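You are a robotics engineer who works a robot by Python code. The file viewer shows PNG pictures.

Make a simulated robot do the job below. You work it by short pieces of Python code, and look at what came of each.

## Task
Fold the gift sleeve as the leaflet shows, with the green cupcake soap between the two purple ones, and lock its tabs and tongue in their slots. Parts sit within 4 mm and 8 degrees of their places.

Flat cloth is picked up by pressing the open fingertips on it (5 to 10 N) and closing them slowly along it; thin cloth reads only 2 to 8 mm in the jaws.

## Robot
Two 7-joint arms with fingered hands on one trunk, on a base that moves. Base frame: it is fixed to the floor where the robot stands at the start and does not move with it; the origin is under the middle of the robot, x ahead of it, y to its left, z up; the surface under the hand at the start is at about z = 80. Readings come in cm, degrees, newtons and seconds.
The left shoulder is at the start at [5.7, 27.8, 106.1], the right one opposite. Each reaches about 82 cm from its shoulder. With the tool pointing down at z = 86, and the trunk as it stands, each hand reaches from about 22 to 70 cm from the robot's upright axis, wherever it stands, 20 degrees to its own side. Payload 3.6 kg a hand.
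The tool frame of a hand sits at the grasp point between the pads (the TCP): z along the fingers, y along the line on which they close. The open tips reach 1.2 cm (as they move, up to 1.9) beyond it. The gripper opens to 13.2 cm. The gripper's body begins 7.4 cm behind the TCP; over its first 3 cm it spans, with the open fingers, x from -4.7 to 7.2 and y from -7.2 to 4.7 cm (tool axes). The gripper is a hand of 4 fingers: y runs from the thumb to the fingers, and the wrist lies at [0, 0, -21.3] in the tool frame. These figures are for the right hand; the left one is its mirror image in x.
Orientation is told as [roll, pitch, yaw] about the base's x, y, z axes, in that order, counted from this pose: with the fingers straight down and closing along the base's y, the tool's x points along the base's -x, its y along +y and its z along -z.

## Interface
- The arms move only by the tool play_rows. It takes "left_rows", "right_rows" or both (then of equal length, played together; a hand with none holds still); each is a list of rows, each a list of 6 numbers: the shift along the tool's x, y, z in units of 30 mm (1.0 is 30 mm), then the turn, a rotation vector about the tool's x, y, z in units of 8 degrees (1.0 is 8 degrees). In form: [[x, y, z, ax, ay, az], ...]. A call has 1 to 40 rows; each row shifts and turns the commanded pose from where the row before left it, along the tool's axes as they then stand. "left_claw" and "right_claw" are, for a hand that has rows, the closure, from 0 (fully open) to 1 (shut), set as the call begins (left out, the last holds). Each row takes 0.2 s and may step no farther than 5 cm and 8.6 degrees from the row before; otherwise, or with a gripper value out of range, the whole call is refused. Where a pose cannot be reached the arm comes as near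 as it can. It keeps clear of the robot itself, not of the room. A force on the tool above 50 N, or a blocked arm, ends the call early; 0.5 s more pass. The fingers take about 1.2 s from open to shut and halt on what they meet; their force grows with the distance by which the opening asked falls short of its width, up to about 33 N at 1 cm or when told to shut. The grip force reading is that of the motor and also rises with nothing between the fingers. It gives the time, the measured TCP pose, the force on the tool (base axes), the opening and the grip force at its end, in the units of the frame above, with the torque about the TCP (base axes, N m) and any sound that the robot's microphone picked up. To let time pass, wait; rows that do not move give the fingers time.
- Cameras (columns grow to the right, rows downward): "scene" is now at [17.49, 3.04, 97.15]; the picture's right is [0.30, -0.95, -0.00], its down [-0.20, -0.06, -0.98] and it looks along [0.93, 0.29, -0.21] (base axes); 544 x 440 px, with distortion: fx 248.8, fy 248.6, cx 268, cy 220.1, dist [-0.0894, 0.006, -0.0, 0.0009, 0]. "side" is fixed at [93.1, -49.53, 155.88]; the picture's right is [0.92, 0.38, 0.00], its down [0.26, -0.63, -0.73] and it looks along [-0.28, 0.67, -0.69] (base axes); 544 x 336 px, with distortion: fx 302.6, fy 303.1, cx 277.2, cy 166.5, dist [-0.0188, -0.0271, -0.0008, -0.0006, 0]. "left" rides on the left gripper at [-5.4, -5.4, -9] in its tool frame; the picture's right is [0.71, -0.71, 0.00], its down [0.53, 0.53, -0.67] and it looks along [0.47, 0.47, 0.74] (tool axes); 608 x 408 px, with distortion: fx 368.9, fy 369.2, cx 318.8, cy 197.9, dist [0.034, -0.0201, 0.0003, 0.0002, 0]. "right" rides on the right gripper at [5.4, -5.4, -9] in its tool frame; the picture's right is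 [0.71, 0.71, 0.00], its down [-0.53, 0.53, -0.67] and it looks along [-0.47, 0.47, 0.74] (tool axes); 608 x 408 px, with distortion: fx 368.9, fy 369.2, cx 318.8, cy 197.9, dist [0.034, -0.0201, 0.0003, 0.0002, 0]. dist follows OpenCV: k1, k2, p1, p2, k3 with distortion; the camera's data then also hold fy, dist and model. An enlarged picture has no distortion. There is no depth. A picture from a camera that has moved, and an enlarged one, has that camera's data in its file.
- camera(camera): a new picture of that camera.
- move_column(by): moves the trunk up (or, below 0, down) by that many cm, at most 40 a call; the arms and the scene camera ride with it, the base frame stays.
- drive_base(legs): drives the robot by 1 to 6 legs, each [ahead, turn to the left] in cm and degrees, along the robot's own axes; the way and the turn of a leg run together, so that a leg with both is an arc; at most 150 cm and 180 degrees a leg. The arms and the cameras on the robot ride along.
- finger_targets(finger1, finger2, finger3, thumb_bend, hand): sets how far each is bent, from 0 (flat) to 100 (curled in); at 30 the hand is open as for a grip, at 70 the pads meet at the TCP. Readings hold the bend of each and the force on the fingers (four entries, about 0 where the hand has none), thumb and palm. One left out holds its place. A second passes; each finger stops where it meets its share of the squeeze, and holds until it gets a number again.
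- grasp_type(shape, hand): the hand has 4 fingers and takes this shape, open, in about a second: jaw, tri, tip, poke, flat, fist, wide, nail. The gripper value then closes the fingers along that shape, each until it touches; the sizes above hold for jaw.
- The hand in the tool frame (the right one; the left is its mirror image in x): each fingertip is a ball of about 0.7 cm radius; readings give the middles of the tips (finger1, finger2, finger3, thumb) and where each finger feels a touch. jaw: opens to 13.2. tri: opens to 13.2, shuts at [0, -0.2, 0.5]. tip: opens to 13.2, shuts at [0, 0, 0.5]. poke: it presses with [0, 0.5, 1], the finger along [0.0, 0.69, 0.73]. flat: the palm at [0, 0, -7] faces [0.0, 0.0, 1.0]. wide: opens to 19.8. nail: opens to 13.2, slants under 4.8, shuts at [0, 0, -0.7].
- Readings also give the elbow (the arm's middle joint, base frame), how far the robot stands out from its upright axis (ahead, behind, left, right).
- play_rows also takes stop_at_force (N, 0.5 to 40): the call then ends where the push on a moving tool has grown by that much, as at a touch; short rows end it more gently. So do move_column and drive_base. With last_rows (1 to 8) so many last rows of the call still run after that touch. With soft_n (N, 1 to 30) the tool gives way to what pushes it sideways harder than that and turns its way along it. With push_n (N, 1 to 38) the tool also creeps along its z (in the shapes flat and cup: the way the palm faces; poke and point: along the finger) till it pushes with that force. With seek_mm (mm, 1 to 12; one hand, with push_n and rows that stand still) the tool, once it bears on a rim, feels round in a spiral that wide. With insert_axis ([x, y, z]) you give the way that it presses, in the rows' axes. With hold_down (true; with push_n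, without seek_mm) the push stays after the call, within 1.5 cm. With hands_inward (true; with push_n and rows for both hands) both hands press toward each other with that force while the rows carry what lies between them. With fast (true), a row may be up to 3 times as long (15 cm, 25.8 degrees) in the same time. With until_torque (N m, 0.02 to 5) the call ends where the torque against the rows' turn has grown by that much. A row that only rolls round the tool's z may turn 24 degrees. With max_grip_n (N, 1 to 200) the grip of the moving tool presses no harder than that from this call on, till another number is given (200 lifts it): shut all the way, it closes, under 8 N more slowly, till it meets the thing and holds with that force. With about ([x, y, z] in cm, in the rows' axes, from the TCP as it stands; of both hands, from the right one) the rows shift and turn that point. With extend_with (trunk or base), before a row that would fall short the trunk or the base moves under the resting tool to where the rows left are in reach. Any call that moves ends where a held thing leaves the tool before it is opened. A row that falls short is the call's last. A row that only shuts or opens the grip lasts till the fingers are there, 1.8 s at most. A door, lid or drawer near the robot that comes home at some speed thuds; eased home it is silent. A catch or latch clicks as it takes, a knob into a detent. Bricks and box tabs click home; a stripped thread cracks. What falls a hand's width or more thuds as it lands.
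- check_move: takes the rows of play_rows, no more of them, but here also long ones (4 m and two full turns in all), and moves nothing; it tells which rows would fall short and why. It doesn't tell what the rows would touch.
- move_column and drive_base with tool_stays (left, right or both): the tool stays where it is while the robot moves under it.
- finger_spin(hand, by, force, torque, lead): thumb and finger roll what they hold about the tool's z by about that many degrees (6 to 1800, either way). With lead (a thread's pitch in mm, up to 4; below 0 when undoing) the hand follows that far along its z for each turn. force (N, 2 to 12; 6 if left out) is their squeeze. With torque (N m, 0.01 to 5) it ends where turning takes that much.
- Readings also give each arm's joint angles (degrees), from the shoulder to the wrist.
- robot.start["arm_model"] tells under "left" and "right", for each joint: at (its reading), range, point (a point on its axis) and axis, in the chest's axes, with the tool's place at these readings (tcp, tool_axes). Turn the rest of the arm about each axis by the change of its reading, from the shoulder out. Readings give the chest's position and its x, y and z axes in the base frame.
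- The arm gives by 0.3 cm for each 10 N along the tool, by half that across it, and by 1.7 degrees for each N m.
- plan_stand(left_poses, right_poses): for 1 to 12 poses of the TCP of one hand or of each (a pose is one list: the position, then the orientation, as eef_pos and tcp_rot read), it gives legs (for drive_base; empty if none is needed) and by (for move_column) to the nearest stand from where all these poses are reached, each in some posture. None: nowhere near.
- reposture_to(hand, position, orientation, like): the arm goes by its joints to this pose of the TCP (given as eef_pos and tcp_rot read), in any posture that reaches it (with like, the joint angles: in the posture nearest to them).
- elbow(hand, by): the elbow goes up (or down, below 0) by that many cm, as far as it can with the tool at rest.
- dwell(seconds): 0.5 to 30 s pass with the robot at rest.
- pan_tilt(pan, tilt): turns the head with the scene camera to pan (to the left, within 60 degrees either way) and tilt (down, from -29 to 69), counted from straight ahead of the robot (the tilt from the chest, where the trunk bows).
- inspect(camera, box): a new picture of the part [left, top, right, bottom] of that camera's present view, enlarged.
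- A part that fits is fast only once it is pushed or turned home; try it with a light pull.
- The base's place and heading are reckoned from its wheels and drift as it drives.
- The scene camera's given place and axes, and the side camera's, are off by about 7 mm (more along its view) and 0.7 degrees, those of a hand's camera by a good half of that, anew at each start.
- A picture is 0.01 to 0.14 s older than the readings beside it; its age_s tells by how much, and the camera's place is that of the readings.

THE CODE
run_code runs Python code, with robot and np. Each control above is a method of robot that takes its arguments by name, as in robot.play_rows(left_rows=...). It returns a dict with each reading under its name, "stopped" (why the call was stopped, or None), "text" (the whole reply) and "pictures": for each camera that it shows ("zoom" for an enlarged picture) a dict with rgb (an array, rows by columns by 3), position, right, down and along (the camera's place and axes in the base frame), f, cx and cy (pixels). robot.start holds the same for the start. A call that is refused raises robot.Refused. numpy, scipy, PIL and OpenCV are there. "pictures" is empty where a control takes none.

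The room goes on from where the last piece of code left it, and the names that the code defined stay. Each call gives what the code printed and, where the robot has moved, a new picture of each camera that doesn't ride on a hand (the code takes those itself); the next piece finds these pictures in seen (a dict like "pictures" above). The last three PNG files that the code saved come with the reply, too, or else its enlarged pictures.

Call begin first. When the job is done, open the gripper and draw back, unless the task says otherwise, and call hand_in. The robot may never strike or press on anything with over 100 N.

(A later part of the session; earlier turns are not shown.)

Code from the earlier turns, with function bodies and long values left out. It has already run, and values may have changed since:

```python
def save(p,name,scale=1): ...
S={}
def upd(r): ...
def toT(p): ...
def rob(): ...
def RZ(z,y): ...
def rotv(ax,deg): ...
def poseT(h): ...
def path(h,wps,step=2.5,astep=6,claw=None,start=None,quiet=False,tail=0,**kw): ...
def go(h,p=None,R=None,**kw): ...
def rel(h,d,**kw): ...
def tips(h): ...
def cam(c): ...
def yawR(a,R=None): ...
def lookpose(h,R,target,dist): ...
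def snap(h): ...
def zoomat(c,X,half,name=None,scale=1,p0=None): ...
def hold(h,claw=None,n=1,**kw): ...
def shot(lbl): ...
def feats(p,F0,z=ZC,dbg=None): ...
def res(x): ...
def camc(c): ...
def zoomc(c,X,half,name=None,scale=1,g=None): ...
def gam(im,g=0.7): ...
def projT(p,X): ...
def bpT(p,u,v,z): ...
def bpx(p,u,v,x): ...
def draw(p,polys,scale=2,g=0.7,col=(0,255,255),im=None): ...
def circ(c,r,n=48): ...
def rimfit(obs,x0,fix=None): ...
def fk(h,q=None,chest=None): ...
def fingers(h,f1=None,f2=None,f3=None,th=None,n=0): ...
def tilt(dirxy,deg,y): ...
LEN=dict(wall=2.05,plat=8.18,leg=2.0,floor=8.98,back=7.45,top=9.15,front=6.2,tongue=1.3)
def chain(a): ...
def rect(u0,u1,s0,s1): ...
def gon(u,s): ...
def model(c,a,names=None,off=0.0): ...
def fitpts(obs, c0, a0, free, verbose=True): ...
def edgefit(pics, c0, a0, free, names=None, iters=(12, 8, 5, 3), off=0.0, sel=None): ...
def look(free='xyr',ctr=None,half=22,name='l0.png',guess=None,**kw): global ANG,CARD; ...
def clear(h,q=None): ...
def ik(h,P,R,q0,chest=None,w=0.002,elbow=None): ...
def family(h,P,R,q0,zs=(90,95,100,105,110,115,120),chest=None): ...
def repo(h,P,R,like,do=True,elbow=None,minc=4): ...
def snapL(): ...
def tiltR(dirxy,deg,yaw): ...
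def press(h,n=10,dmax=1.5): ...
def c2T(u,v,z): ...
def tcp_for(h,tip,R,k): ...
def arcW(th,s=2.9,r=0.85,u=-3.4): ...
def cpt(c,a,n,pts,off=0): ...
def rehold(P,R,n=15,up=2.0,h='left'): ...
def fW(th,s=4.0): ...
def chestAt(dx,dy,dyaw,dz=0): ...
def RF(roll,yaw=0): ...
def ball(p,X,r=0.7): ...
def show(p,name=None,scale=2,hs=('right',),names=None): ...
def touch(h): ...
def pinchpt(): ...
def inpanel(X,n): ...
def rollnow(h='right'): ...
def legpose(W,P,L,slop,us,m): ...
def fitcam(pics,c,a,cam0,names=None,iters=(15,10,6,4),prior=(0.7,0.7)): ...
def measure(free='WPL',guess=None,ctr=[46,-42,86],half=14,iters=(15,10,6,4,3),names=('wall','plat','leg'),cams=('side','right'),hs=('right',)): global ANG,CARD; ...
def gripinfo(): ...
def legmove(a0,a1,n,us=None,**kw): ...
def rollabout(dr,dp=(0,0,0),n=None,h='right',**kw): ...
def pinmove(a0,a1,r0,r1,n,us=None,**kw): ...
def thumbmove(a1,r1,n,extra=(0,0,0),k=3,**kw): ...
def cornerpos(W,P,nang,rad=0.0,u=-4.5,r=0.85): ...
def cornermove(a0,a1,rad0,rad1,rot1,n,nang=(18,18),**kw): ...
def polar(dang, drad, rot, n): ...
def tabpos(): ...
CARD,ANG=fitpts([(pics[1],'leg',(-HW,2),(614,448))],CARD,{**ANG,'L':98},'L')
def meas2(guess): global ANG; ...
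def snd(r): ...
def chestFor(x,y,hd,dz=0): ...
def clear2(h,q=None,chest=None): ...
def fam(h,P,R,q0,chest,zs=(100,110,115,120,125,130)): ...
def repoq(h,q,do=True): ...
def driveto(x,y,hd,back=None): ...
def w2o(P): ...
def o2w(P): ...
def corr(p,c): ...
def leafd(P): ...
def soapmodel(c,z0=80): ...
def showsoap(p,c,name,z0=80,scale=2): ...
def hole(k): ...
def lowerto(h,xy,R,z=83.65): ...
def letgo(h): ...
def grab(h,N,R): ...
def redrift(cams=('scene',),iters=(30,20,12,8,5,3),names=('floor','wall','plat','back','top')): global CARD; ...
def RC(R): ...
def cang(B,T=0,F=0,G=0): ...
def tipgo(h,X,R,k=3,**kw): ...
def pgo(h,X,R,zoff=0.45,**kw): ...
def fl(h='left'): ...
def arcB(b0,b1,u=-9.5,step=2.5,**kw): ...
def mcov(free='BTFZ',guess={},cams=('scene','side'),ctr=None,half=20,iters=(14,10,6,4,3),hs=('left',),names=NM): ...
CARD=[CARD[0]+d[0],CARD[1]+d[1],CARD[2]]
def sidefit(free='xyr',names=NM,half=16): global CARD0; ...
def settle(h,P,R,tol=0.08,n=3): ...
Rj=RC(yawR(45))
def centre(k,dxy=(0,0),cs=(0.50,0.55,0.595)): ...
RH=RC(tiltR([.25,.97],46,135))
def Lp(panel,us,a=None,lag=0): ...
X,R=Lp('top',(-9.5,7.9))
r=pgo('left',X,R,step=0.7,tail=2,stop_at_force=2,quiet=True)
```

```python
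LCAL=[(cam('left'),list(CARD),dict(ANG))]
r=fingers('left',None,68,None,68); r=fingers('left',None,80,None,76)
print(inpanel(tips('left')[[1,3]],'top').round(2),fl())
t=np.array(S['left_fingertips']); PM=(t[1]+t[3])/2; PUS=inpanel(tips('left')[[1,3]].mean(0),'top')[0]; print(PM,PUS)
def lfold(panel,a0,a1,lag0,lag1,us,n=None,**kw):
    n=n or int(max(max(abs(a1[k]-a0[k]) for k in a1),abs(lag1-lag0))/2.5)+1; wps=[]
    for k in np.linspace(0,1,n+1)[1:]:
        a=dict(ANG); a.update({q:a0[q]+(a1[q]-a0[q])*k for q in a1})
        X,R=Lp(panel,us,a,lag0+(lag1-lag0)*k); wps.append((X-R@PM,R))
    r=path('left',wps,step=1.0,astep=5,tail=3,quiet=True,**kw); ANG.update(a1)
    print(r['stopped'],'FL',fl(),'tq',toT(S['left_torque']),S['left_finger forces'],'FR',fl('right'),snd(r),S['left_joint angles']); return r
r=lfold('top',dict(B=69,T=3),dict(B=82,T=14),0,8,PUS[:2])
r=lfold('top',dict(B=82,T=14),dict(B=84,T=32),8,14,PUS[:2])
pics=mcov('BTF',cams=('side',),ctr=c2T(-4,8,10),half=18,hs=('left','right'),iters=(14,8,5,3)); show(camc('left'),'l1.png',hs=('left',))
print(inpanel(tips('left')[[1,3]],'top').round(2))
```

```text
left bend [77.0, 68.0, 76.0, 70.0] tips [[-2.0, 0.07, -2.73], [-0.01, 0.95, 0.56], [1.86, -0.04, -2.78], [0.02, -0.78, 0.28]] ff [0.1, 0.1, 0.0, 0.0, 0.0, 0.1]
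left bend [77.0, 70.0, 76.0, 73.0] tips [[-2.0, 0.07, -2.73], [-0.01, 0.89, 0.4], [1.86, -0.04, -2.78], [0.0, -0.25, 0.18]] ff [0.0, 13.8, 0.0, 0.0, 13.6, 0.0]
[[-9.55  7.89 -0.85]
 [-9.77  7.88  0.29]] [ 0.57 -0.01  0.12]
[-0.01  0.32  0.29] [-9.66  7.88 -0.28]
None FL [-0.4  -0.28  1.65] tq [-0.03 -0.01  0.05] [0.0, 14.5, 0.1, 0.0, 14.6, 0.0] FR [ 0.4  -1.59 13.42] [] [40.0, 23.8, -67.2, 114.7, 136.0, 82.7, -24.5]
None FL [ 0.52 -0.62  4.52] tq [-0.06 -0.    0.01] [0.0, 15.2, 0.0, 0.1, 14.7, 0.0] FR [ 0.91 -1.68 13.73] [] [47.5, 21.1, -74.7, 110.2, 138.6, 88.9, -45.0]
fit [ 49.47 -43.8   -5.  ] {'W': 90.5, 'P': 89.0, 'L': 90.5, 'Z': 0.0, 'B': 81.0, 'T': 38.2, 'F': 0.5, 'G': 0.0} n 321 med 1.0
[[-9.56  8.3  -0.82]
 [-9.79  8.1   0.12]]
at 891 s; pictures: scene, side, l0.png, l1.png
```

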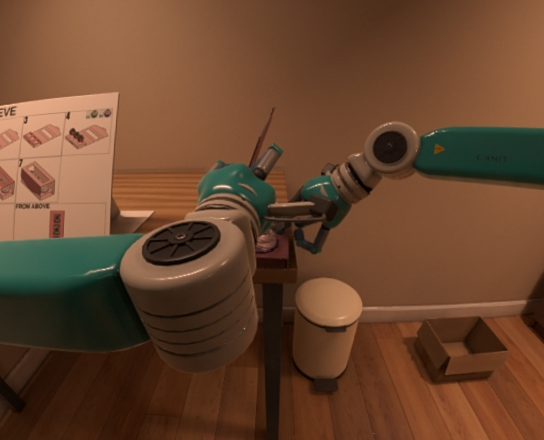

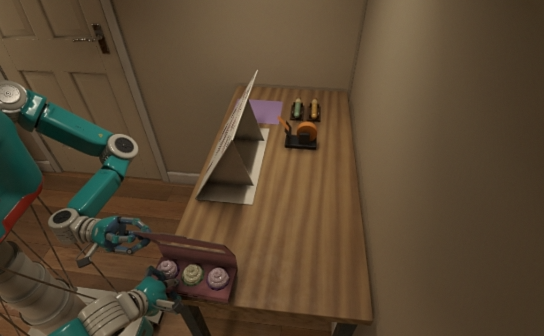

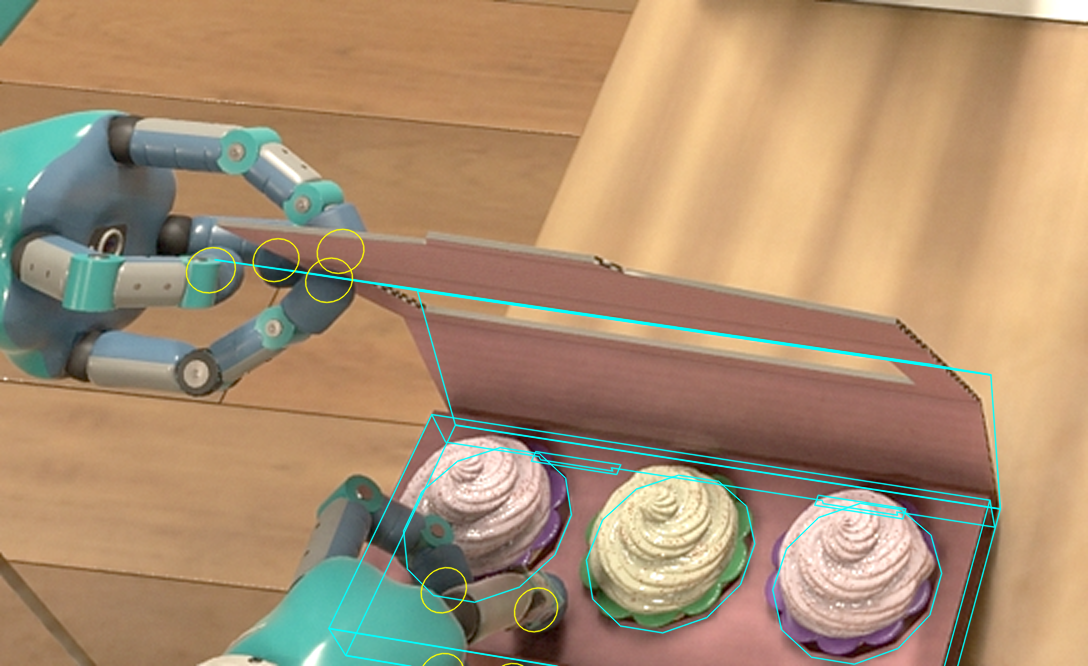

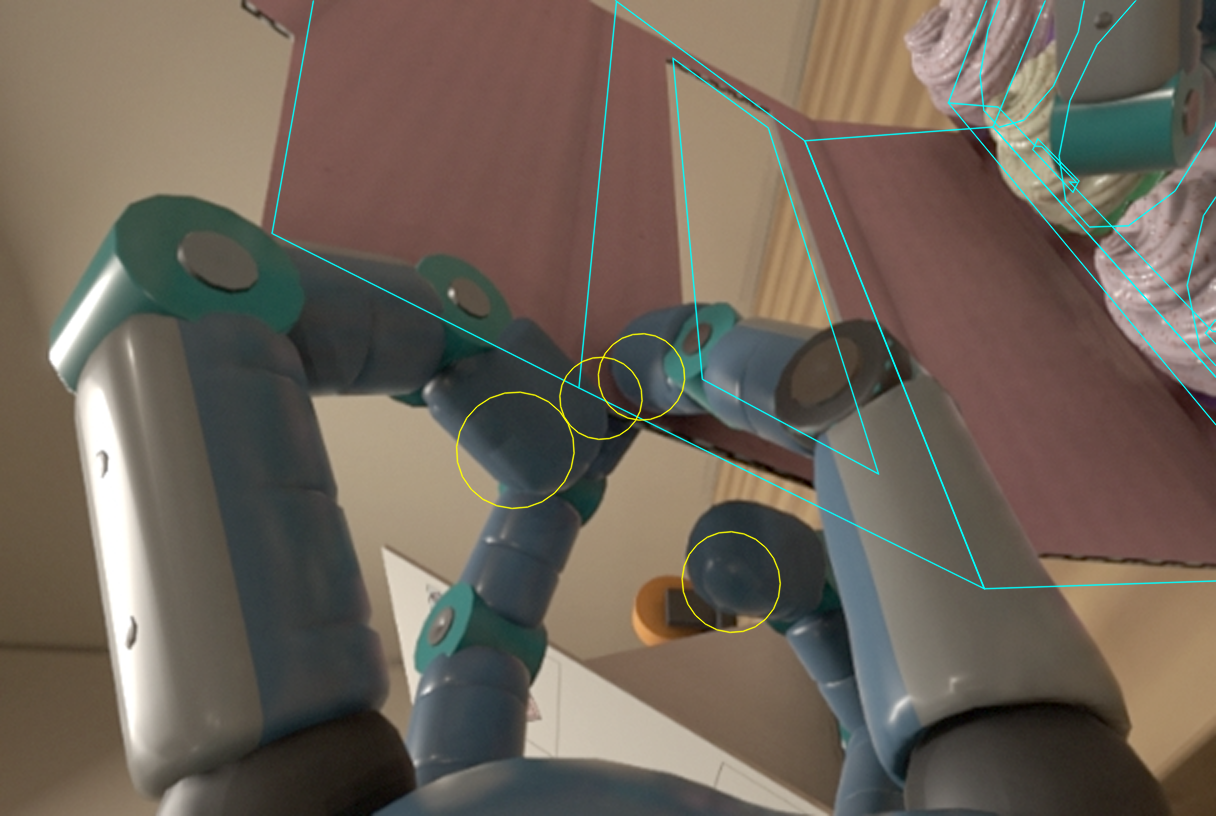

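```python
ANG.update(F=1)
r=lfold('top',dict(B=84,T=32),dict(B=70,T=62),14,12,PUS[:2])
pics=mcov('BT',guess=dict(B=71,T=60),cams=('side',),ctr=c2T(-4,8,10),half=18,hs=('left','right'),iters=(12,8,5,3)); show(camc('left'),'l1.png',hs=('left',))
print(inpanel(tips('left')[[1,3]],'top').round(2)); LCAL.append((cam('left'),list(CARD),dict(ANG)))
```

```text
None FL [ 0.67 -0.98  2.55] tq [ 0.01 -0.08  0.04] [0.0, 14.2, 0.0, 0.1, 13.1, 0.0] FR [ 0.49 -1.02 12.85] [] [48.9, 21.1, -78.6, 107.5, 138.8, 90.1, -54.2]
fit [ 49.47 -43.8   -5.  ] {'W': 90.5, 'P': 89.0, 'L': 90.5, 'Z': 0.0, 'B': 69.8, 'T': 62.4, 'F': 1.0, 'G': 0.0} n 344 med 0.75
[[-9.65  7.98 -0.3 ]
 [-9.96  7.82  0.69]]
at 894 s; pictures: scene, side, l0.png, l1.png
```

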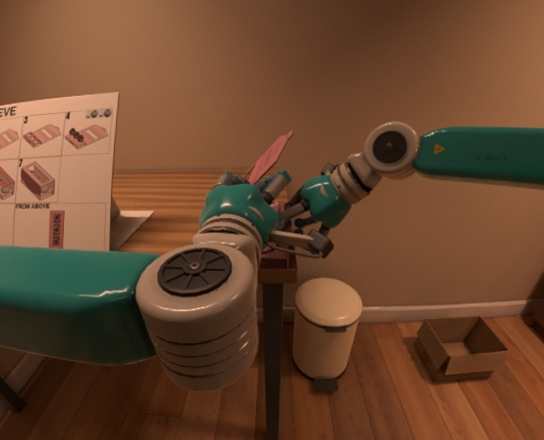

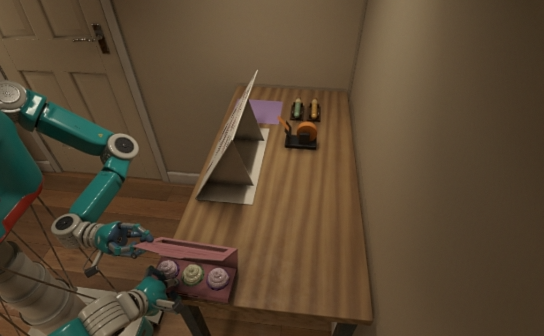

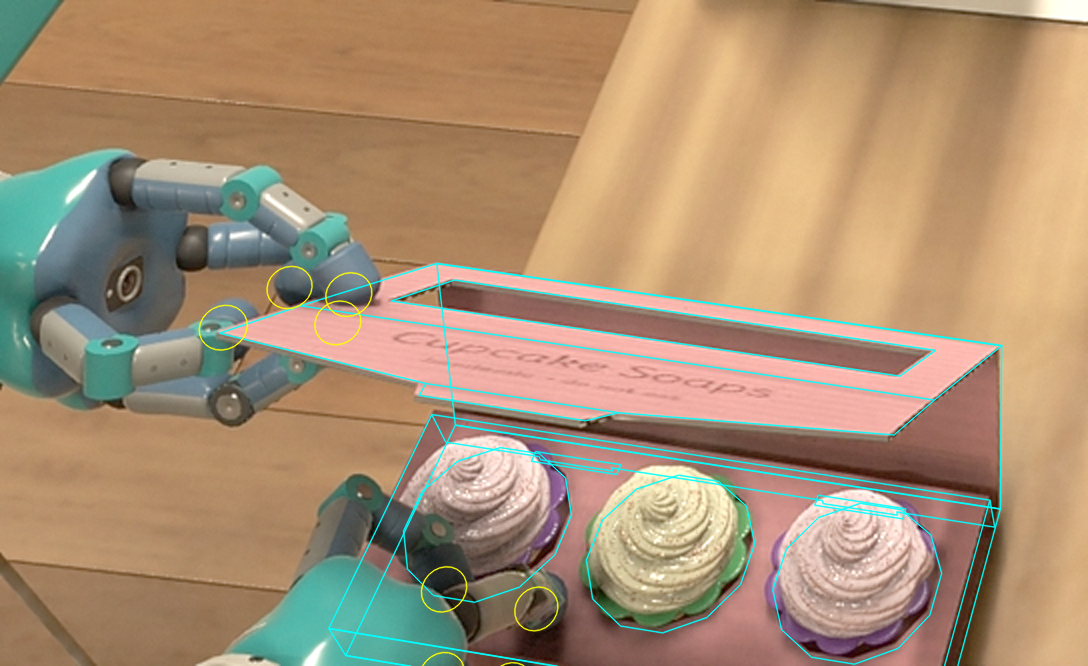

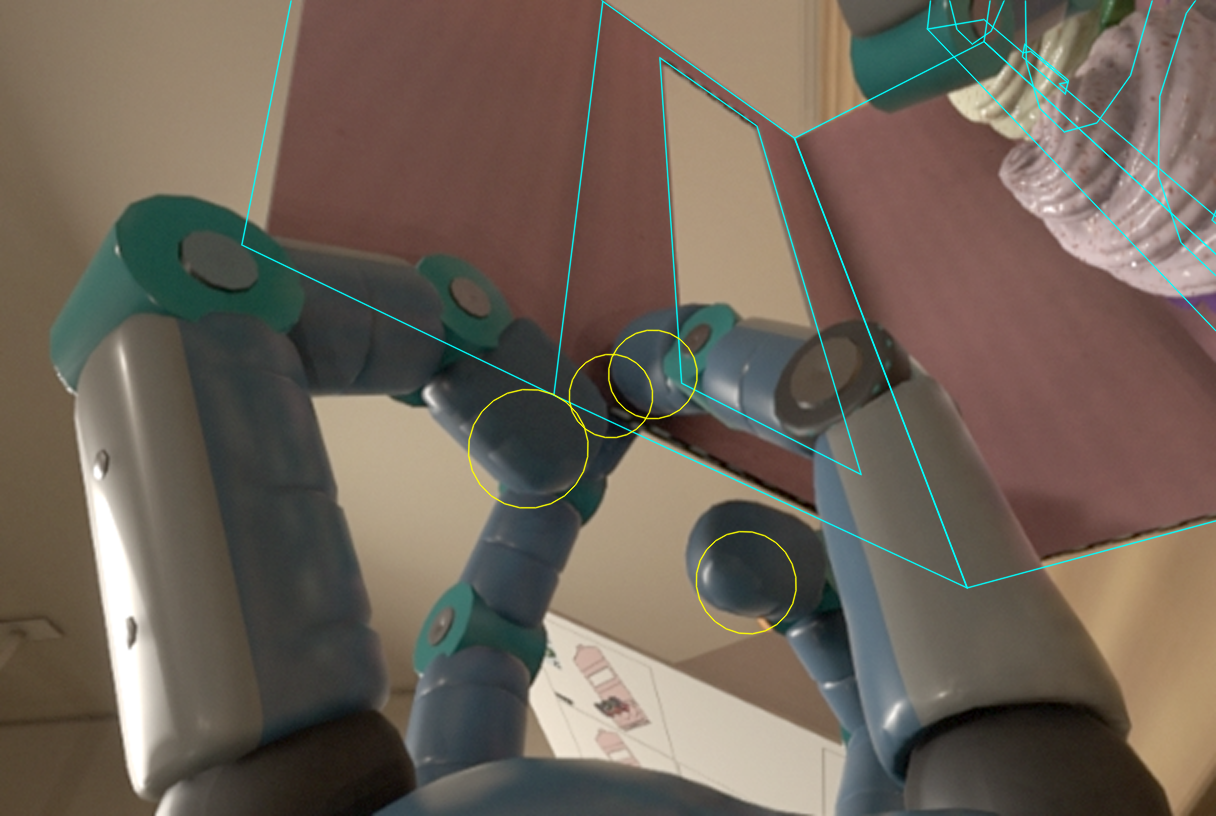

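```python
r=lfold('top',dict(B=70,T=62),dict(B=50,T=94),12,15,PUS[:2])
pics=mcov('BT',cams=('side',),ctr=c2T(-4,8,8),half=18,hs=('left','right'),iters=(12,8,5,3)); show(camc('left'),'l1.png',hs=('left',))
print(inpanel(tips('left')[[1,3]],'top').round(2)); LCAL.append((cam('left'),list(CARD),dict(ANG)))
```

```text
None FL [-2.03 -0.69  0.97] tq [-0.04 -0.06  0.06] [0.1, 15.4, 0.0, 0.0, 15.4, 0.1] FR [ 0.67 -0.87 13.21] [] [50.5, 23.3, -83.9, 105.6, 139.4, 90.8, -62.8]
fit [ 49.47 -43.8   -5.  ] {'W': 90.5, 'P': 89.0, 'L': 90.5, 'Z': 0.0, 'B': 50.6, 'T': 92.5, 'F': 1.0, 'G': 0.0} n 349 med 0.98
[[-9.5   8.   -0.41]
 [-9.82  7.76  0.57]]
at 897 s; pictures: scene, side, l0.png, l1.png
```

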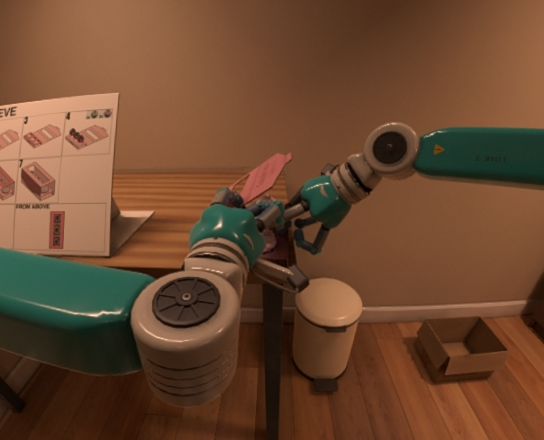

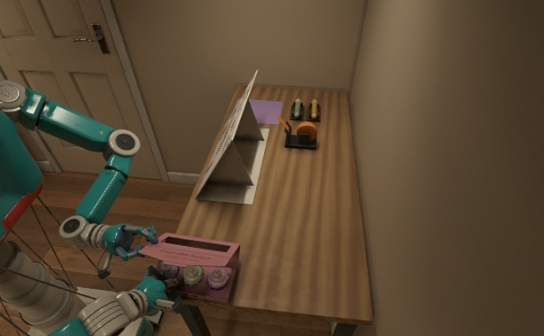

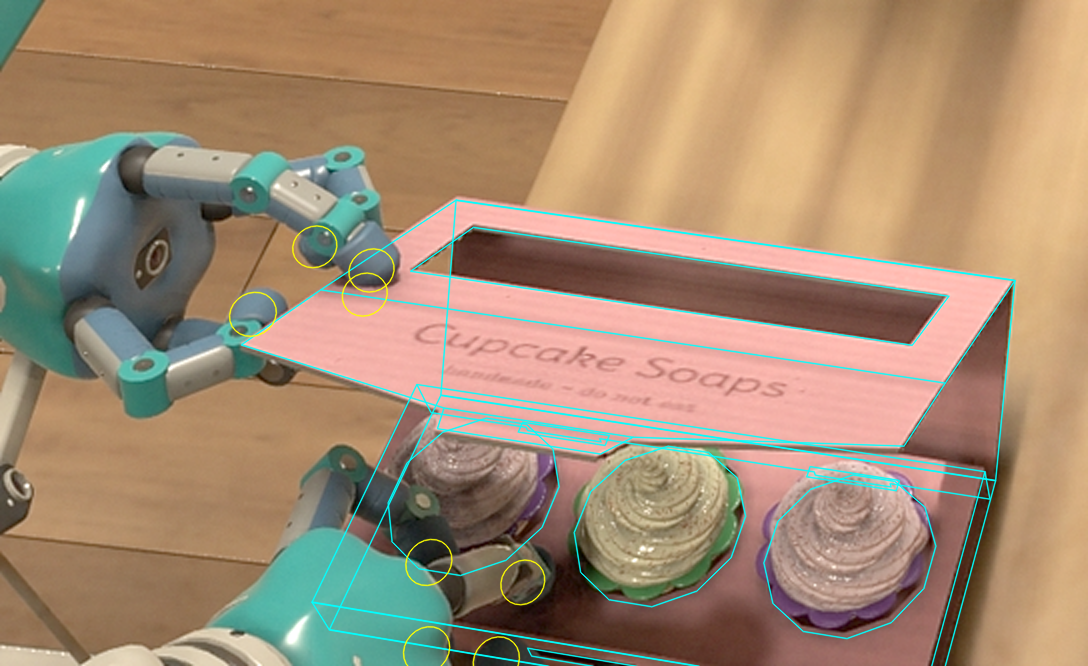

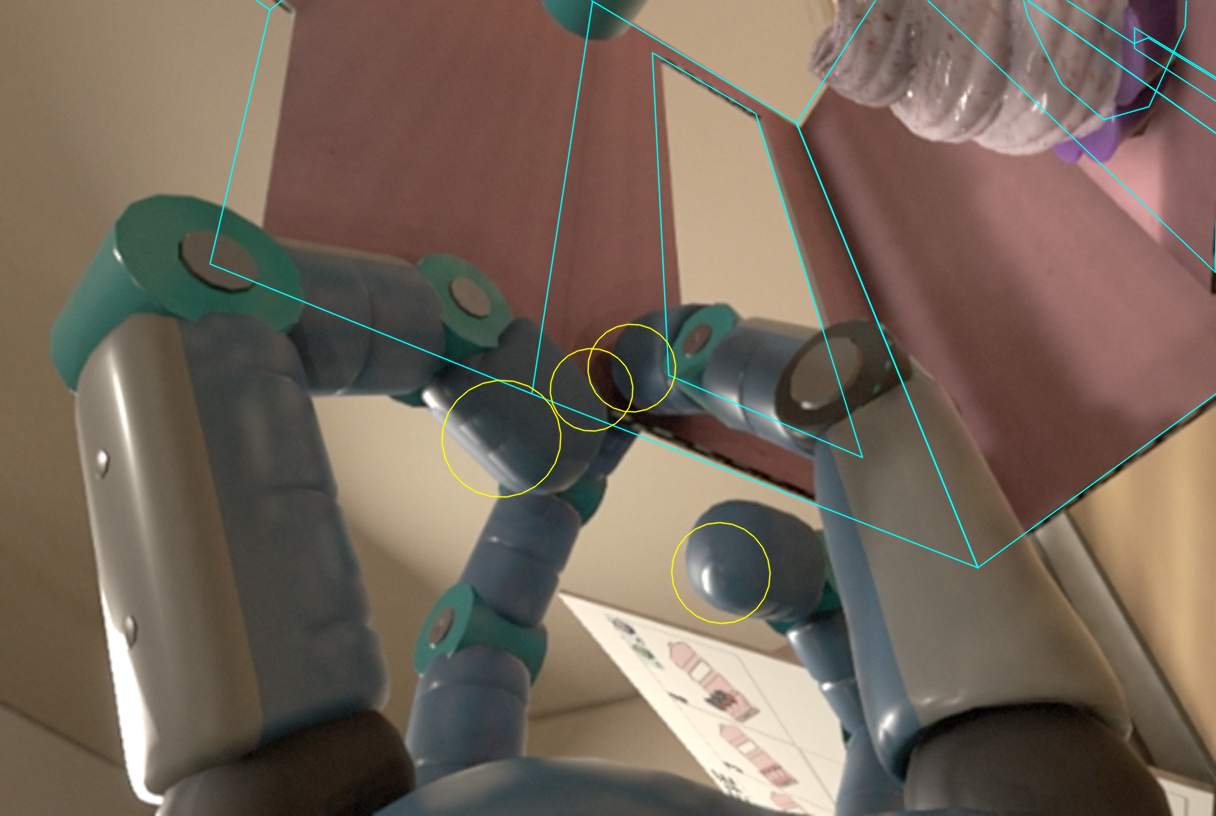

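```python
z=zoomc('side',c2T(6,5,2),9); show(z,'a.png',hs=())
r=lfold('top',dict(B=50,T=94),dict(B=68,T=58),15,0,PUS[:2])
r=fingers('left',None,66,None,67); r=fingers('left',None,61,None,62)
p,R=poseT('left'); r=go('left',p-R[:,2]*4,step=1,quiet=True); r=go('left',[30,-18,88],RC(RF(20)),step=2,quiet=True,tail=2)
pics=mcov('xyrBTF',cams=('side','scene'),ctr=c2T(-3,6,9),half=18,hs=('right',),iters=(12,8,5,3))
```

```text
None FL [ 0.3   0.34 -0.21] tq [ 0.01 -0.01 -0.02] [0.0, 13.5, 0.0, 0.0, 13.4, 0.0] FR [ 0.43 -1.22 13.56] [] [45.3, 22.6, -74.9, 109.8, 137.0, 86.6, -39.3]
left bend [77.0, 65.0, 76.0, 70.0] tips [[-2.0, 0.07, -2.73], [0.03, 1.46, 0.5], [1.86, -0.04, -2.78], [-0.03, -1.01, 0.29]] ff [0.0, 0.1, 0.0, 0.1, 0.0, 0.0]
left bend [77.0, 61.0, 76.0, 63.0] tips [[-2.0, 0.07, -2.73], [-0.04, 2.07, 0.56], [1.86, -0.04, -2.78], [-0.01, -1.67, 0.35]] ff [0.0, 0.1, 0.1, 0.0, 0.0, 0.0]
fit [ 49.33 -43.65  -5.27] {'W': 90.5, 'P': 89.0, 'L': 90.5, 'Z': 0.0, 'B': 68.3, 'T': 58.6, 'F': 1.1, 'G': 0.0} n 801 med 0.65
at 907 s; pictures: scene, side, a.png, l0.png, l1.png
```

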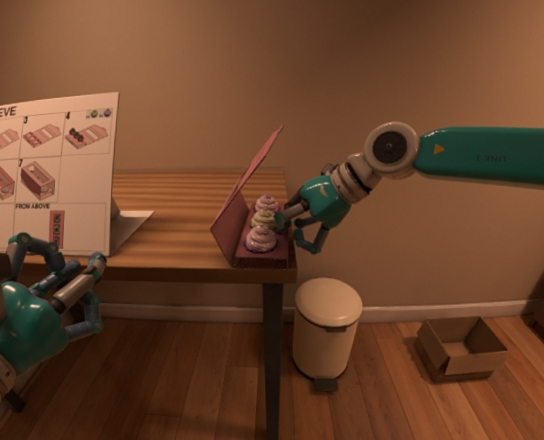

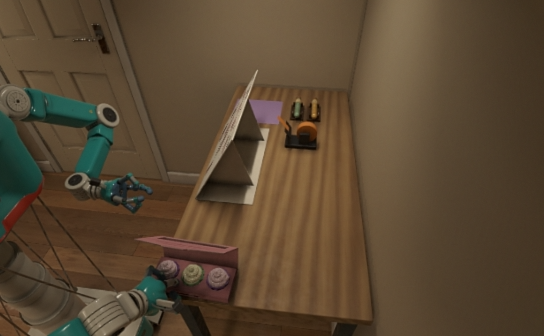

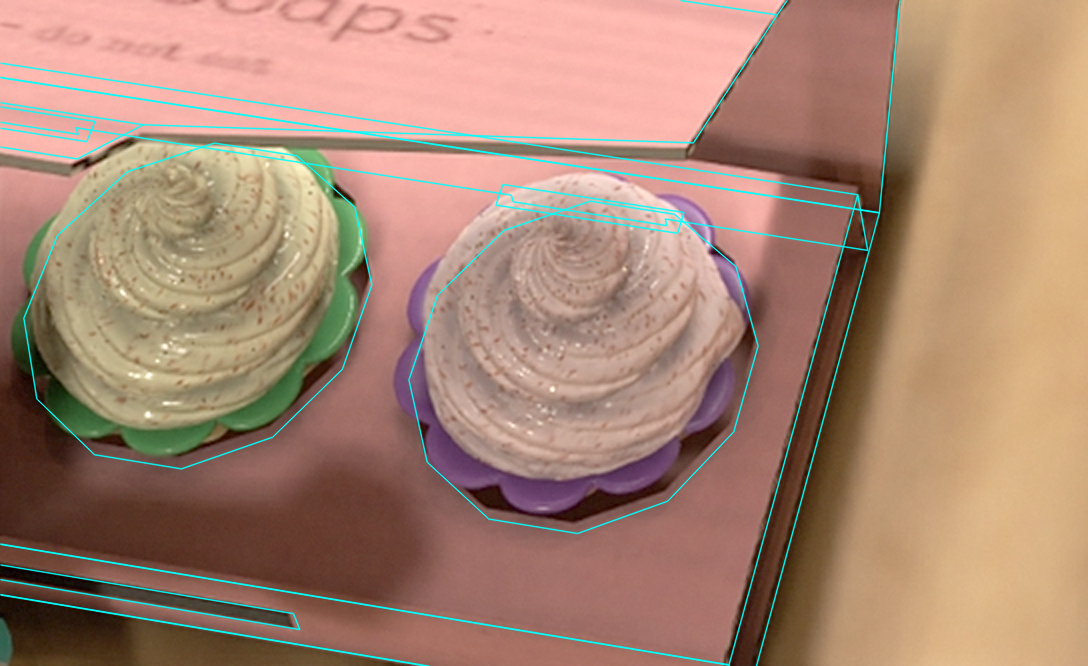

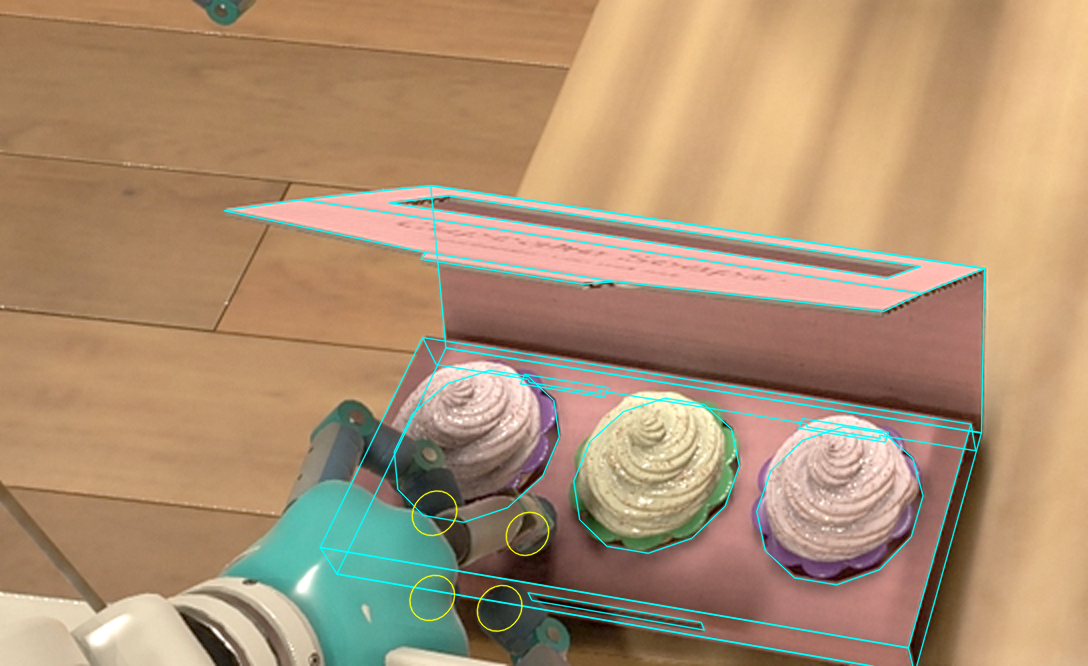

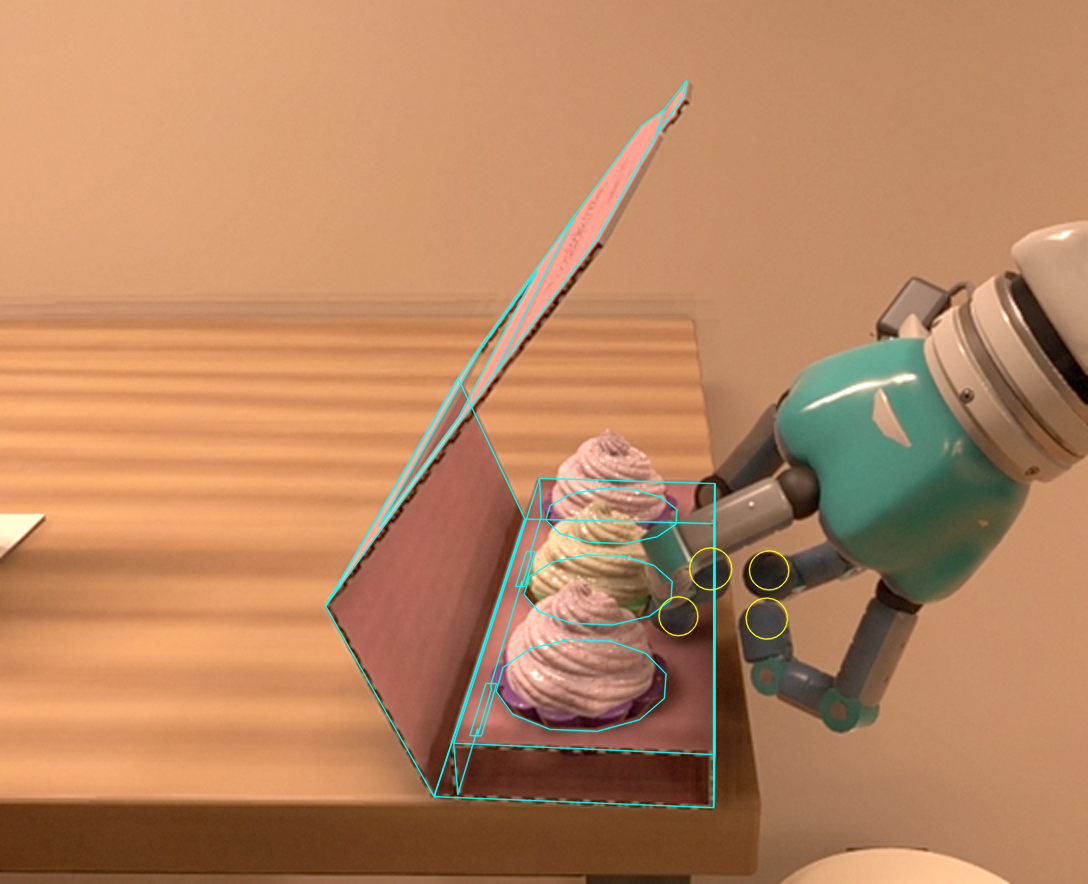

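```python
def fingerpts(tip,dirv,kind):
    rt=np.linalg.norm(tip[:2])*np.sign(np.dot(tip[:2],dirv) or 1)
    if kind=='tuck': J=[(3.3,-7.2),(6.0,-3.9),(3.9,-2.0),(2.1,-2.6)]
    else: J=[(3.3,-7.2),(min(3.5+0.62*rt,8),-3.0-0.12*max(rt,0)),(1.45+0.9*rt,-0.85),(rt+0.2,0.55)]
    J=np.array(J); P=np.concatenate([np.linspace(a,b,5) for a,b in zip(J[:-1],J[1:])])
    return np.c_[P[:,:1]*dirv[0],P[:,:1]*dirv[1],P[:,1]]
def handpts(h,t=None):
    t=np.array(S[h+'_fingertips'] if t is None else t); sx=1 if h=='right' else -1
    out={}
    for n,tp,d in zip(('f1','f2','f3','th'),t,((sx,0),(0,1),(-sx,0),(0,-1))):
        P=fingerpts(tp,np.array(d,float),'tuck' if tp[2]<-2 else 'open'); out[n]=(P[:-3],0.85); out[n+'tip']=(P[-1:],0.75)
    a=np.linspace(0,2*np.pi,16)[:-1]
    out['body']=(np.concatenate([np.c_[3.6*np.cos(a),3.6*np.sin(a),np.full(15,z)] for z in(-8.3,-10.5)]),1.2)
    out['wrist']=(np.array([[0,0,z] for z in(-14,-17,-21.3)]),4.6)
    out['cam']=(np.array([[5.9*sx,-5.9,-9.8]]),2.3)
    return out
def paneld(X,a,names=('back','top','front','tongue','plat','wall')):
    best=np.full(len(X),99.)
    for n in names:
        o=cpt(CARD,a,n,(0,0))[0]; E=np.stack([cpt(CARD,a,n,(1,0))[0]-o,cpt(CARD,a,n,(0,1))[0]-o,cpt(CARD,a,n,(0,0),1)[0]-o],1); L=(X-o)@E
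        hw=2.95 if n=='tongue' else 10.62; ln=LEN[n] if n!='front' else np.interp(np.abs(L[:,0]),[2.95,10.62],[6.45,4.5])
        d=np.linalg.norm([np.maximum(np.abs(L[:,0])-hw,0),np.maximum(np.maximum(-L[:,1],L[:,1]-ln),0),L[:,2]],axis=0)-0.1
        best=np.minimum(best,d)
    return best
def soapd(X):
    best=np.full(len(X),99.); prof=np.array([(2.97,82.7),(2.6,83.5),(2.1,84.4),(1.1,85.3),(0.2,86.0)])
    for k in(-1,0,1):
        r=np.linalg.norm(X[:,:2]-hole(k)[:2],axis=1)
        for pr,pz in prof: best=np.minimum(best,np.hypot(np.maximum(r-pr,0),X[:,2]-pz))
    return best
def tabled(X):
    W=o2w(X); return np.linalg.norm([np.maximum(38.5-W[:,0],0),np.maximum(-44.2-W[:,1],0),np.maximum(W[:,2]-80,0)+np.maximum(76.5-W[:,2],0)],axis=0)
def hclear(h,P,R,a,t=None,lim=2.5):
    o={}
    for n,(Q,r) in handpts(h,t).items():
        X=P+Q@R.T
        for w,d in(('card',paneld(X,a)),('soap',soapd(X)),('table',tabled(X)),('leaf',leafd(X))):
            if d.min()-r<lim: o[n+'/'+w]=round(float(d.min()-r),1)
    return o
POKEL=[[-1.93,0.03,-2.75],[0.06,2.03,-2.7],[1.95,-0.02,-2.73],[0.05,0,0.55]]
PINR=[[2,0,-2.64],[0,0.85,0.5],[-1.94,0,-2.67],[0,-0.75,0.3]]
aG=cang(75,35,0,0); ch=chestFor(0,-39,-1.8)
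Xb=cpt(CARD,aG,'back',(0,6.6),-0.95)[0]
for tl,yw in((50,45),(50,-45),(55,20),(55,-20),(55,0)):
    R=RC(tiltR([.5,-.87],tl,yw)); P=Xb-R@POKEL[3]; print(tl,yw,hclear('left',P,R,aG,POKEL),hclear('left',P,R,cang(68,59),POKEL))
    fam('left',P,R,[85,60,-55,140,-94,83,-33],ch,zs=(108,))
def dirv(deg): return RC(np.eye(3))@np.array([0,np.cos(np.radians(deg)),np.sin(np.radians(deg))])
def Rpsi(psi,tl=0):
    R=RZ(-dirv(psi),dirv(psi+90)); return rotv(R[:,1],tl)@R
q=[58,38,-60,83,-87,39,40]
for psi in(140,160,180,200,215):
  for tl in(0,):
    R=Rpsi(psi,tl); P=cpt(CARD,aG,'front',(0,6.3),0.7)[0]-R@[0,0,.5]; q,e=ik('right',P,R,q,ch,elbow=100); print(psi,q.round(),round(e,1),fk('right',q,ch)[0][3].round(),hclear('right',P,R,aG,PINR))
```

```text
50 45 {'f3/card': -0.5, 'f3tip/card': 1.0, 'th/card': 0.1, 'thtip/card': -0.0} {'f2/card': 2.5, 'f2tip/card': 2.0, 'f3/card': -0.7, 'f3tip/card': 0.7, 'th/card': -0.4, 'thtip/card': -0.8}
108 [  62.   54.  -76.  105. -108.   26.   17.] 0.0 sh [  5. -11. 115.] elbow [ 30.   7. 108.] cam [-2. -5.] {'upper': 19.6, 'fore': 5.7, 'hand': 5.3, 'cam': 8.8, 'walls': 38.0}
50 -45 {'f1/card': 1.0, 'f1tip/card': 1.8, 'th/card': -0.3, 'thtip/card': -0.1} {'f1/card': 1.3, 'f1tip/card': 1.7, 'f2tip/card': 2.5, 'f3/card': 2.4, 'f3tip/card': 1.9, 'th/card': -0.9, 'thtip/card': -0.8}
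108 [  62.   54.  -76.  105. -108.   26.  -73.] 0.0 sh [  5. -11. 115.] elbow [ 30.   7. 108.] cam [-7. -1.] {'upper': 19.6, 'fore': 5.8, 'hand': 5.4, 'cam': 17.3, 'walls': 42.0}
55 20 {'f3/card': 0.0, 'f3tip/card': 1.3, 'th/card': -0.0, 'thtip/card': -0.1} {'f1/card': 2.5, 'f1tip/card': 2.4, 'f3/card': -0.8, 'f3tip/card': 0.6, 'th/card': -0.5, 'thtip/card': -0.8}
108 [  62.   55.  -78.  105. -108.   18.   -9.] 0.0 sh [  5. -11. 115.] elbow [ 29.   8. 108.] cam [-5. -5.] {'upper': 20.0, 'fore': 5.0, 'hand': 4.5, 'cam': 10.4, 'walls': 40.1}
55 -20 {'f1/card': 2.2, 'f3/card': 2.2, 'f3tip/card': 2.3, 'th/card': -0.3, 'thtip/card': -0.1} {'f1/card': 2.1, 'f1tip/card': 2.1, 'f3/card': 1.4, 'f3tip/card': 1.4, 'th/card': -0.9, 'thtip/card': -0.8}
108 [  62.   55.  -78.  105. -108.   18.  -48.] 0.0 sh [  5. -11. 115.] elbow [ 29.   8. 108.] cam [-7. -3.] {'upper': 20.0, 'fore': 5.1, 'hand': 4.6, 'cam': 14.6, 'walls': 42.1}
55 0 {'f3/card': 1.1, 'f3tip/card': 1.7, 'th/card': -0.2, 'thtip/card': -0.1} {'f1/card': 2.3, 'f1tip/card': 2.3, 'f3/card': 0.3, 'f3tip/card': 0.9, 'th/card': -0.7, 'thtip/card': -0.8}
108 [  62.   55.  -78.  105. -108.   18.  -29.] 0.0 sh [  5. -11. 115.] elbow [ 29.   8. 108.] cam [-6. -4.] {'upper': 20.0, 'fore': 5.0, 'hand': 4.6, 'cam': 12.6, 'walls': 42.1}
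140 [  57.   20.  -25.   91. -103.   83.  -28.] 0.0 [ 31. -72. 100.] {'f1/card': 1.3, 'f1tip/card': 1.7, 'f2/card': 1.9, 'f2tip/card': 0.7, 'f3/card': 1.3, 'f3tip/card': 1.7, 'th/card': -0.4, 'thtip/card': -0.7}
160 [ 53.  32. -36.  93. -80.  53. -41.] 0.0 [ 28. -79. 100.] {'f1/card': 1.8, 'f1tip/card': 2.3, 'f2/card': 1.8, 'f2tip/card': 0.5, 'f3/card': 1.8, 'f3tip/card': 2.3, 'th/card': -0.2, 'thtip/card': -0.8}
180 [ 51.  36. -49.  89. -39.  35. -79.] 0.0 [ 27. -81. 100.] {'f1/card': 2.2, 'f2/card': 1.3, 'f2tip/card': 0.2, 'f3/card': 2.2, 'th/card': 0.3, 'thtip/card': -0.5}
200 [  54.   35.  -63.   80.   13.   44. -127.] 0.0 [ 28. -79. 100.] {'f1/card': 2.3, 'f2/card': 0.7, 'f2tip/card': -0.2, 'f3/card': 2.3, 'th/card': 0.8, 'thtip/card': -0.2}
215 [  58.   29.  -76.   70.   37.   63. -145.] 0.0 [ 30. -76. 100.] {'f1/card': 2.2, 'f2/card': 0.2, 'f2tip/card': -0.5, 'f3/card': 2.2, 'th/card': 1.2, 'thtip/card': 0.0}
at 907 s; pictures: none, as the robot has not moved
```

```python
for d in([.5,-.87],[.68,-.73]):
  for tl,yw in((50,135),(50,180),(50,-135),(50,-100),(60,135),(60,180),(60,-135)):
    R=RC(tiltR(d,tl,yw)); P=Xb-R@POKEL[3]; q,e=ik('left',P,R,[62,54,-76,105,-108,26,float((yw-28+180)%360-180)],ch,elbow=108)
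    print(d,tl,yw,hclear('left',P,R,aG,POKEL,2),'|',q.round(),round(e,1),min(clear2('left',q,ch).values()),'link',(R@[0,.69,.73]).round(2))
```

```text
[0.5, -0.87] 50 135 {'f2/card': -0.5, 'f2tip/card': 1.0, 'f3/card': 1.0, 'f3tip/card': 1.8, 'th/card': 1.3, 'thtip/card': 0.3} | [  62.   54.  -76.  105. -108.   26.  107.] 0.0 3.2 link [-0.32 -0.89 -0.33]
[0.5, -0.87] 50 180 {'f1/card': 1.0, 'f1tip/card': 1.6, 'f2/card': -0.3, 'f2tip/card': 1.1, 'th/card': 1.5, 'thtip/card': 0.3} | [  62.   54.  -76.  105. -108.   26.  152.] 0.0 5.4 link [ 0.08 -1.   -0.01]
[0.5, -0.87] 50 -135 {'f1/card': -0.6, 'f1tip/card': 1.0, 'f2/card': 1.0, 'f2tip/card': 1.8, 'th/card': 1.2, 'thtip/card': 0.2} | [  62.   54.  -76.  105. -108.   26. -163.] 0.0 5.4 link [ 0.57 -0.82  0.04]
[0.5, -0.87] 50 -100 {'f1/card': -0.5, 'f1tip/card': 1.0, 'th/card': 0.6, 'thtip/card': 0.1} | [  62.   54.  -76.  105. -108.   26. -128.] 0.0 5.4 link [ 0.83 -0.55 -0.13]
[0.5, -0.87] 60 135 {'f2/card': -0.3, 'f2tip/card': 1.2, 'f3/card': 1.6, 'th/card': 1.4, 'thtip/card': 0.3} | [  62.   56.  -82.  104. -109.   10.  107.] 0.0 3.7 link [-0.3  -0.93 -0.21]
[0.5, -0.87] 60 180 {'f1/card': 1.1, 'f1tip/card': 1.8, 'f2/card': 0.3, 'f2tip/card': 1.5, 'th/card': 1.6, 'thtip/card': 0.3} | [  62.   56.  -82.  104. -110.   10.  152.] 0.0 3.8 link [ 0.08 -0.99  0.15]
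[0.5, -0.87] 60 -135 {'f1/card': -0.3, 'f1tip/card': 1.2, 'f2/card': 1.6, 'th/card': 1.2, 'thtip/card': 0.2} | [  62.   56.  -82.  105. -110.   10. -163.] 0.0 3.9 link [ 0.57 -0.8   0.21]
[0.68, -0.73] 50 135 {'f2/card': -0.9, 'f2tip/card': 0.4, 'f3/card': 0.6, 'f3tip/card': 1.5, 'th/card': 1.2, 'thtip/card': 0.3} | [  63.   54.  -78.  112. -140.   33.  134.] 0.0 3.4 link [-0.19 -0.88 -0.45]
[0.68, -0.73] 50 180 {'f1/card': 0.8, 'f1tip/card': 1.2, 'f2/card': -0.9, 'f2tip/card': 0.6, 'th/card': 1.5, 'thtip/card': 0.3} | [  58.   52.  -72.  111. -137.   36.  172.] 0.1 7.2 link [ 0.17 -0.99 -0.08]
[0.68, -0.73] 50 -135 {'f1/card': -0.9, 'f1tip/card': 0.4, 'f2/card': 0.6, 'f2tip/card': 1.4, 'th/card': 1.1, 'thtip/card': 0.2} | [  63.   53.  -78.  112. -140.   33. -136.] 0.0 8.1 link [ 0.63 -0.78  0.06]
[0.68, -0.73] 50 -100 {'f1/card': -0.8, 'f1tip/card': 0.5, 'th/card': 0.5, 'thtip/card': 0.1, 'cam/card': 0.8} | [  63.   53.  -78.  112. -140.   33. -101.] 0.0 8.1 link [ 0.89 -0.47 -0.05]
[0.68, -0.73] 60 135 {'f2/card': -0.8, 'f2tip/card': 0.5, 'f3/card': 1.2, 'f3tip/card': 1.8, 'th/card': 1.3, 'thtip/card': 0.3} | [  59.   55.  -80.  112. -164.   23.  152.] 0.0 3.3 link [-0.15 -0.93 -0.34]
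[0.68, -0.73] 60 180 {'f1/card': 0.9, 'f1tip/card': 1.4, 'f2/card': -0.6, 'f2tip/card': 0.8, 'th/card': 1.5, 'thtip/card': 0.3, 'cam/table': 1.9} | [  47.   52.  -65.  112. -147.   28.  172.] 0.2 6.8 link [ 0.17 -0.99  0.07]
[0.68, -0.73] 60 -135 {'f1/card': -0.8, 'f1tip/card': 0.5, 'f2/card': 1.2, 'f2tip/card': 1.8, 'th/card': 1.1, 'thtip/card': 0.2} | [  59.   55.  -80.  112. -164.   24. -118.] 0.0 7.0 link [ 0.62 -0.76  0.23]
at 907 s; pictures: none, as the robot has not moved
```

```python
p,R=poseT('right')
r=path('right',[(p+[0,-0.15,1.3],None),(p+[0,-3,3.5],None),(p+[-3,-12,10],None)],step=0.5,tail=1); print(snd(r))
r=go('left',[27,-18,90],None,step=2,quiet=True)
r=upd(robot.drive_base(legs=[[5,0]])); print(rob(),r['stopped'])
pics=mcov('xyrBTF',cams=('scene',),ctr=c2T(-3,6,9),half=19,hs=(),iters=(14,8,5,3)); ps=sidefit()
r=upd(robot.grasp_type(shape='jaw',hand='right')); r=upd(robot.grasp_type(shape='poke',hand='right'))
r=fingers('right',None,56,None,58); r=fingers('right',None,62,None,62)
aG=cang(56,50,0,0); q=S['right_joint angles']
for psi in(130,150,170,190,210):
    R=Rpsi(psi); P=cpt(CARD,aG,'front',(0,6.3),0.7)[0]-R@[0,0,.5]; q,e=ik('right',P,R,q,None,elbow=101); print(psi,q.round(),round(e,1),fk('right',q)[0][3].round())
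X,R=Lp('front',(-9.6,3.1)); q,e=ik('left',X,R,[45,22,-75,110,137,87,-39],None,elbow=97); print(q.round(),e)
```

```text
right p [ 43.   -54.21  92.57] z [ 0.24  0.68 -0.69] y [-0.68 -0.39 -0.62] F [ 0.3   0.33 -0.2 ] w 0.01 ff [0.1, 0.0, 0.0, 0.1, 0.1, 0.0]
[]
[ -4.41 -38.96  -1.8 ] None
fit [ 49.44 -43.7   -5.24] {'W': 90.5, 'P': 89.0, 'L': 90.5, 'Z': 0.0, 'B': 68.1, 'T': 58.8, 'F': 1.1, 'G': 0.0} n 418 med 0.51
fit [ 48.7  -43.04  -3.57] {'W': 90.5, 'P': 89.0, 'L': 90.5, 'Z': 0.0, 'B': 68.1, 'T': 58.8, 'F': 1.1, 'G': 0.0} n 398 med 0.31
right bend [77.0, 70.0, 77.0, 38.0] tips [[1.89, 0.02, -2.71], [-0.09, 1.61, -0.69], [-1.9, -0.03, -2.66], [0.0, -2.71, 0.38]] ff [0.1, 0.0, 0.0, 0.0, 0.1, 0.1]
right bend [77.0, 62.0, 77.0, 63.0] tips [[1.89, 0.02, -2.71], [0.09, 2.01, 0.54], [-1.9, -0.03, -2.66], [0.05, -1.73, 0.28]] ff [0.1, 0.0, 0.1, 0.1, 0.0, 0.1]
130 [  66.   -2.   -5.   69. -132.  101.  -42.] 0.0 [ 27. -60. 102.]
150 [ 60.  16. -27.  75. -96.  71. -41.] 0.0 [ 27. -70. 101.]
170 [ 58.  26. -43.  75. -60.  46. -64.] 0.0 [ 26. -75. 101.]
190 [  59.   27.  -57.   67.   -8.   43. -108.] 0.0 [ 26. -75. 101.]
210 [  63.   19.  -74.   51.   31.   65. -135.] 0.0 [ 27. -70. 101.]
[ 56.  19. -84. 117. 143. 104. -41.] 0.0003340703464716098
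at 921 s; pictures: scene, side, l0.png
```

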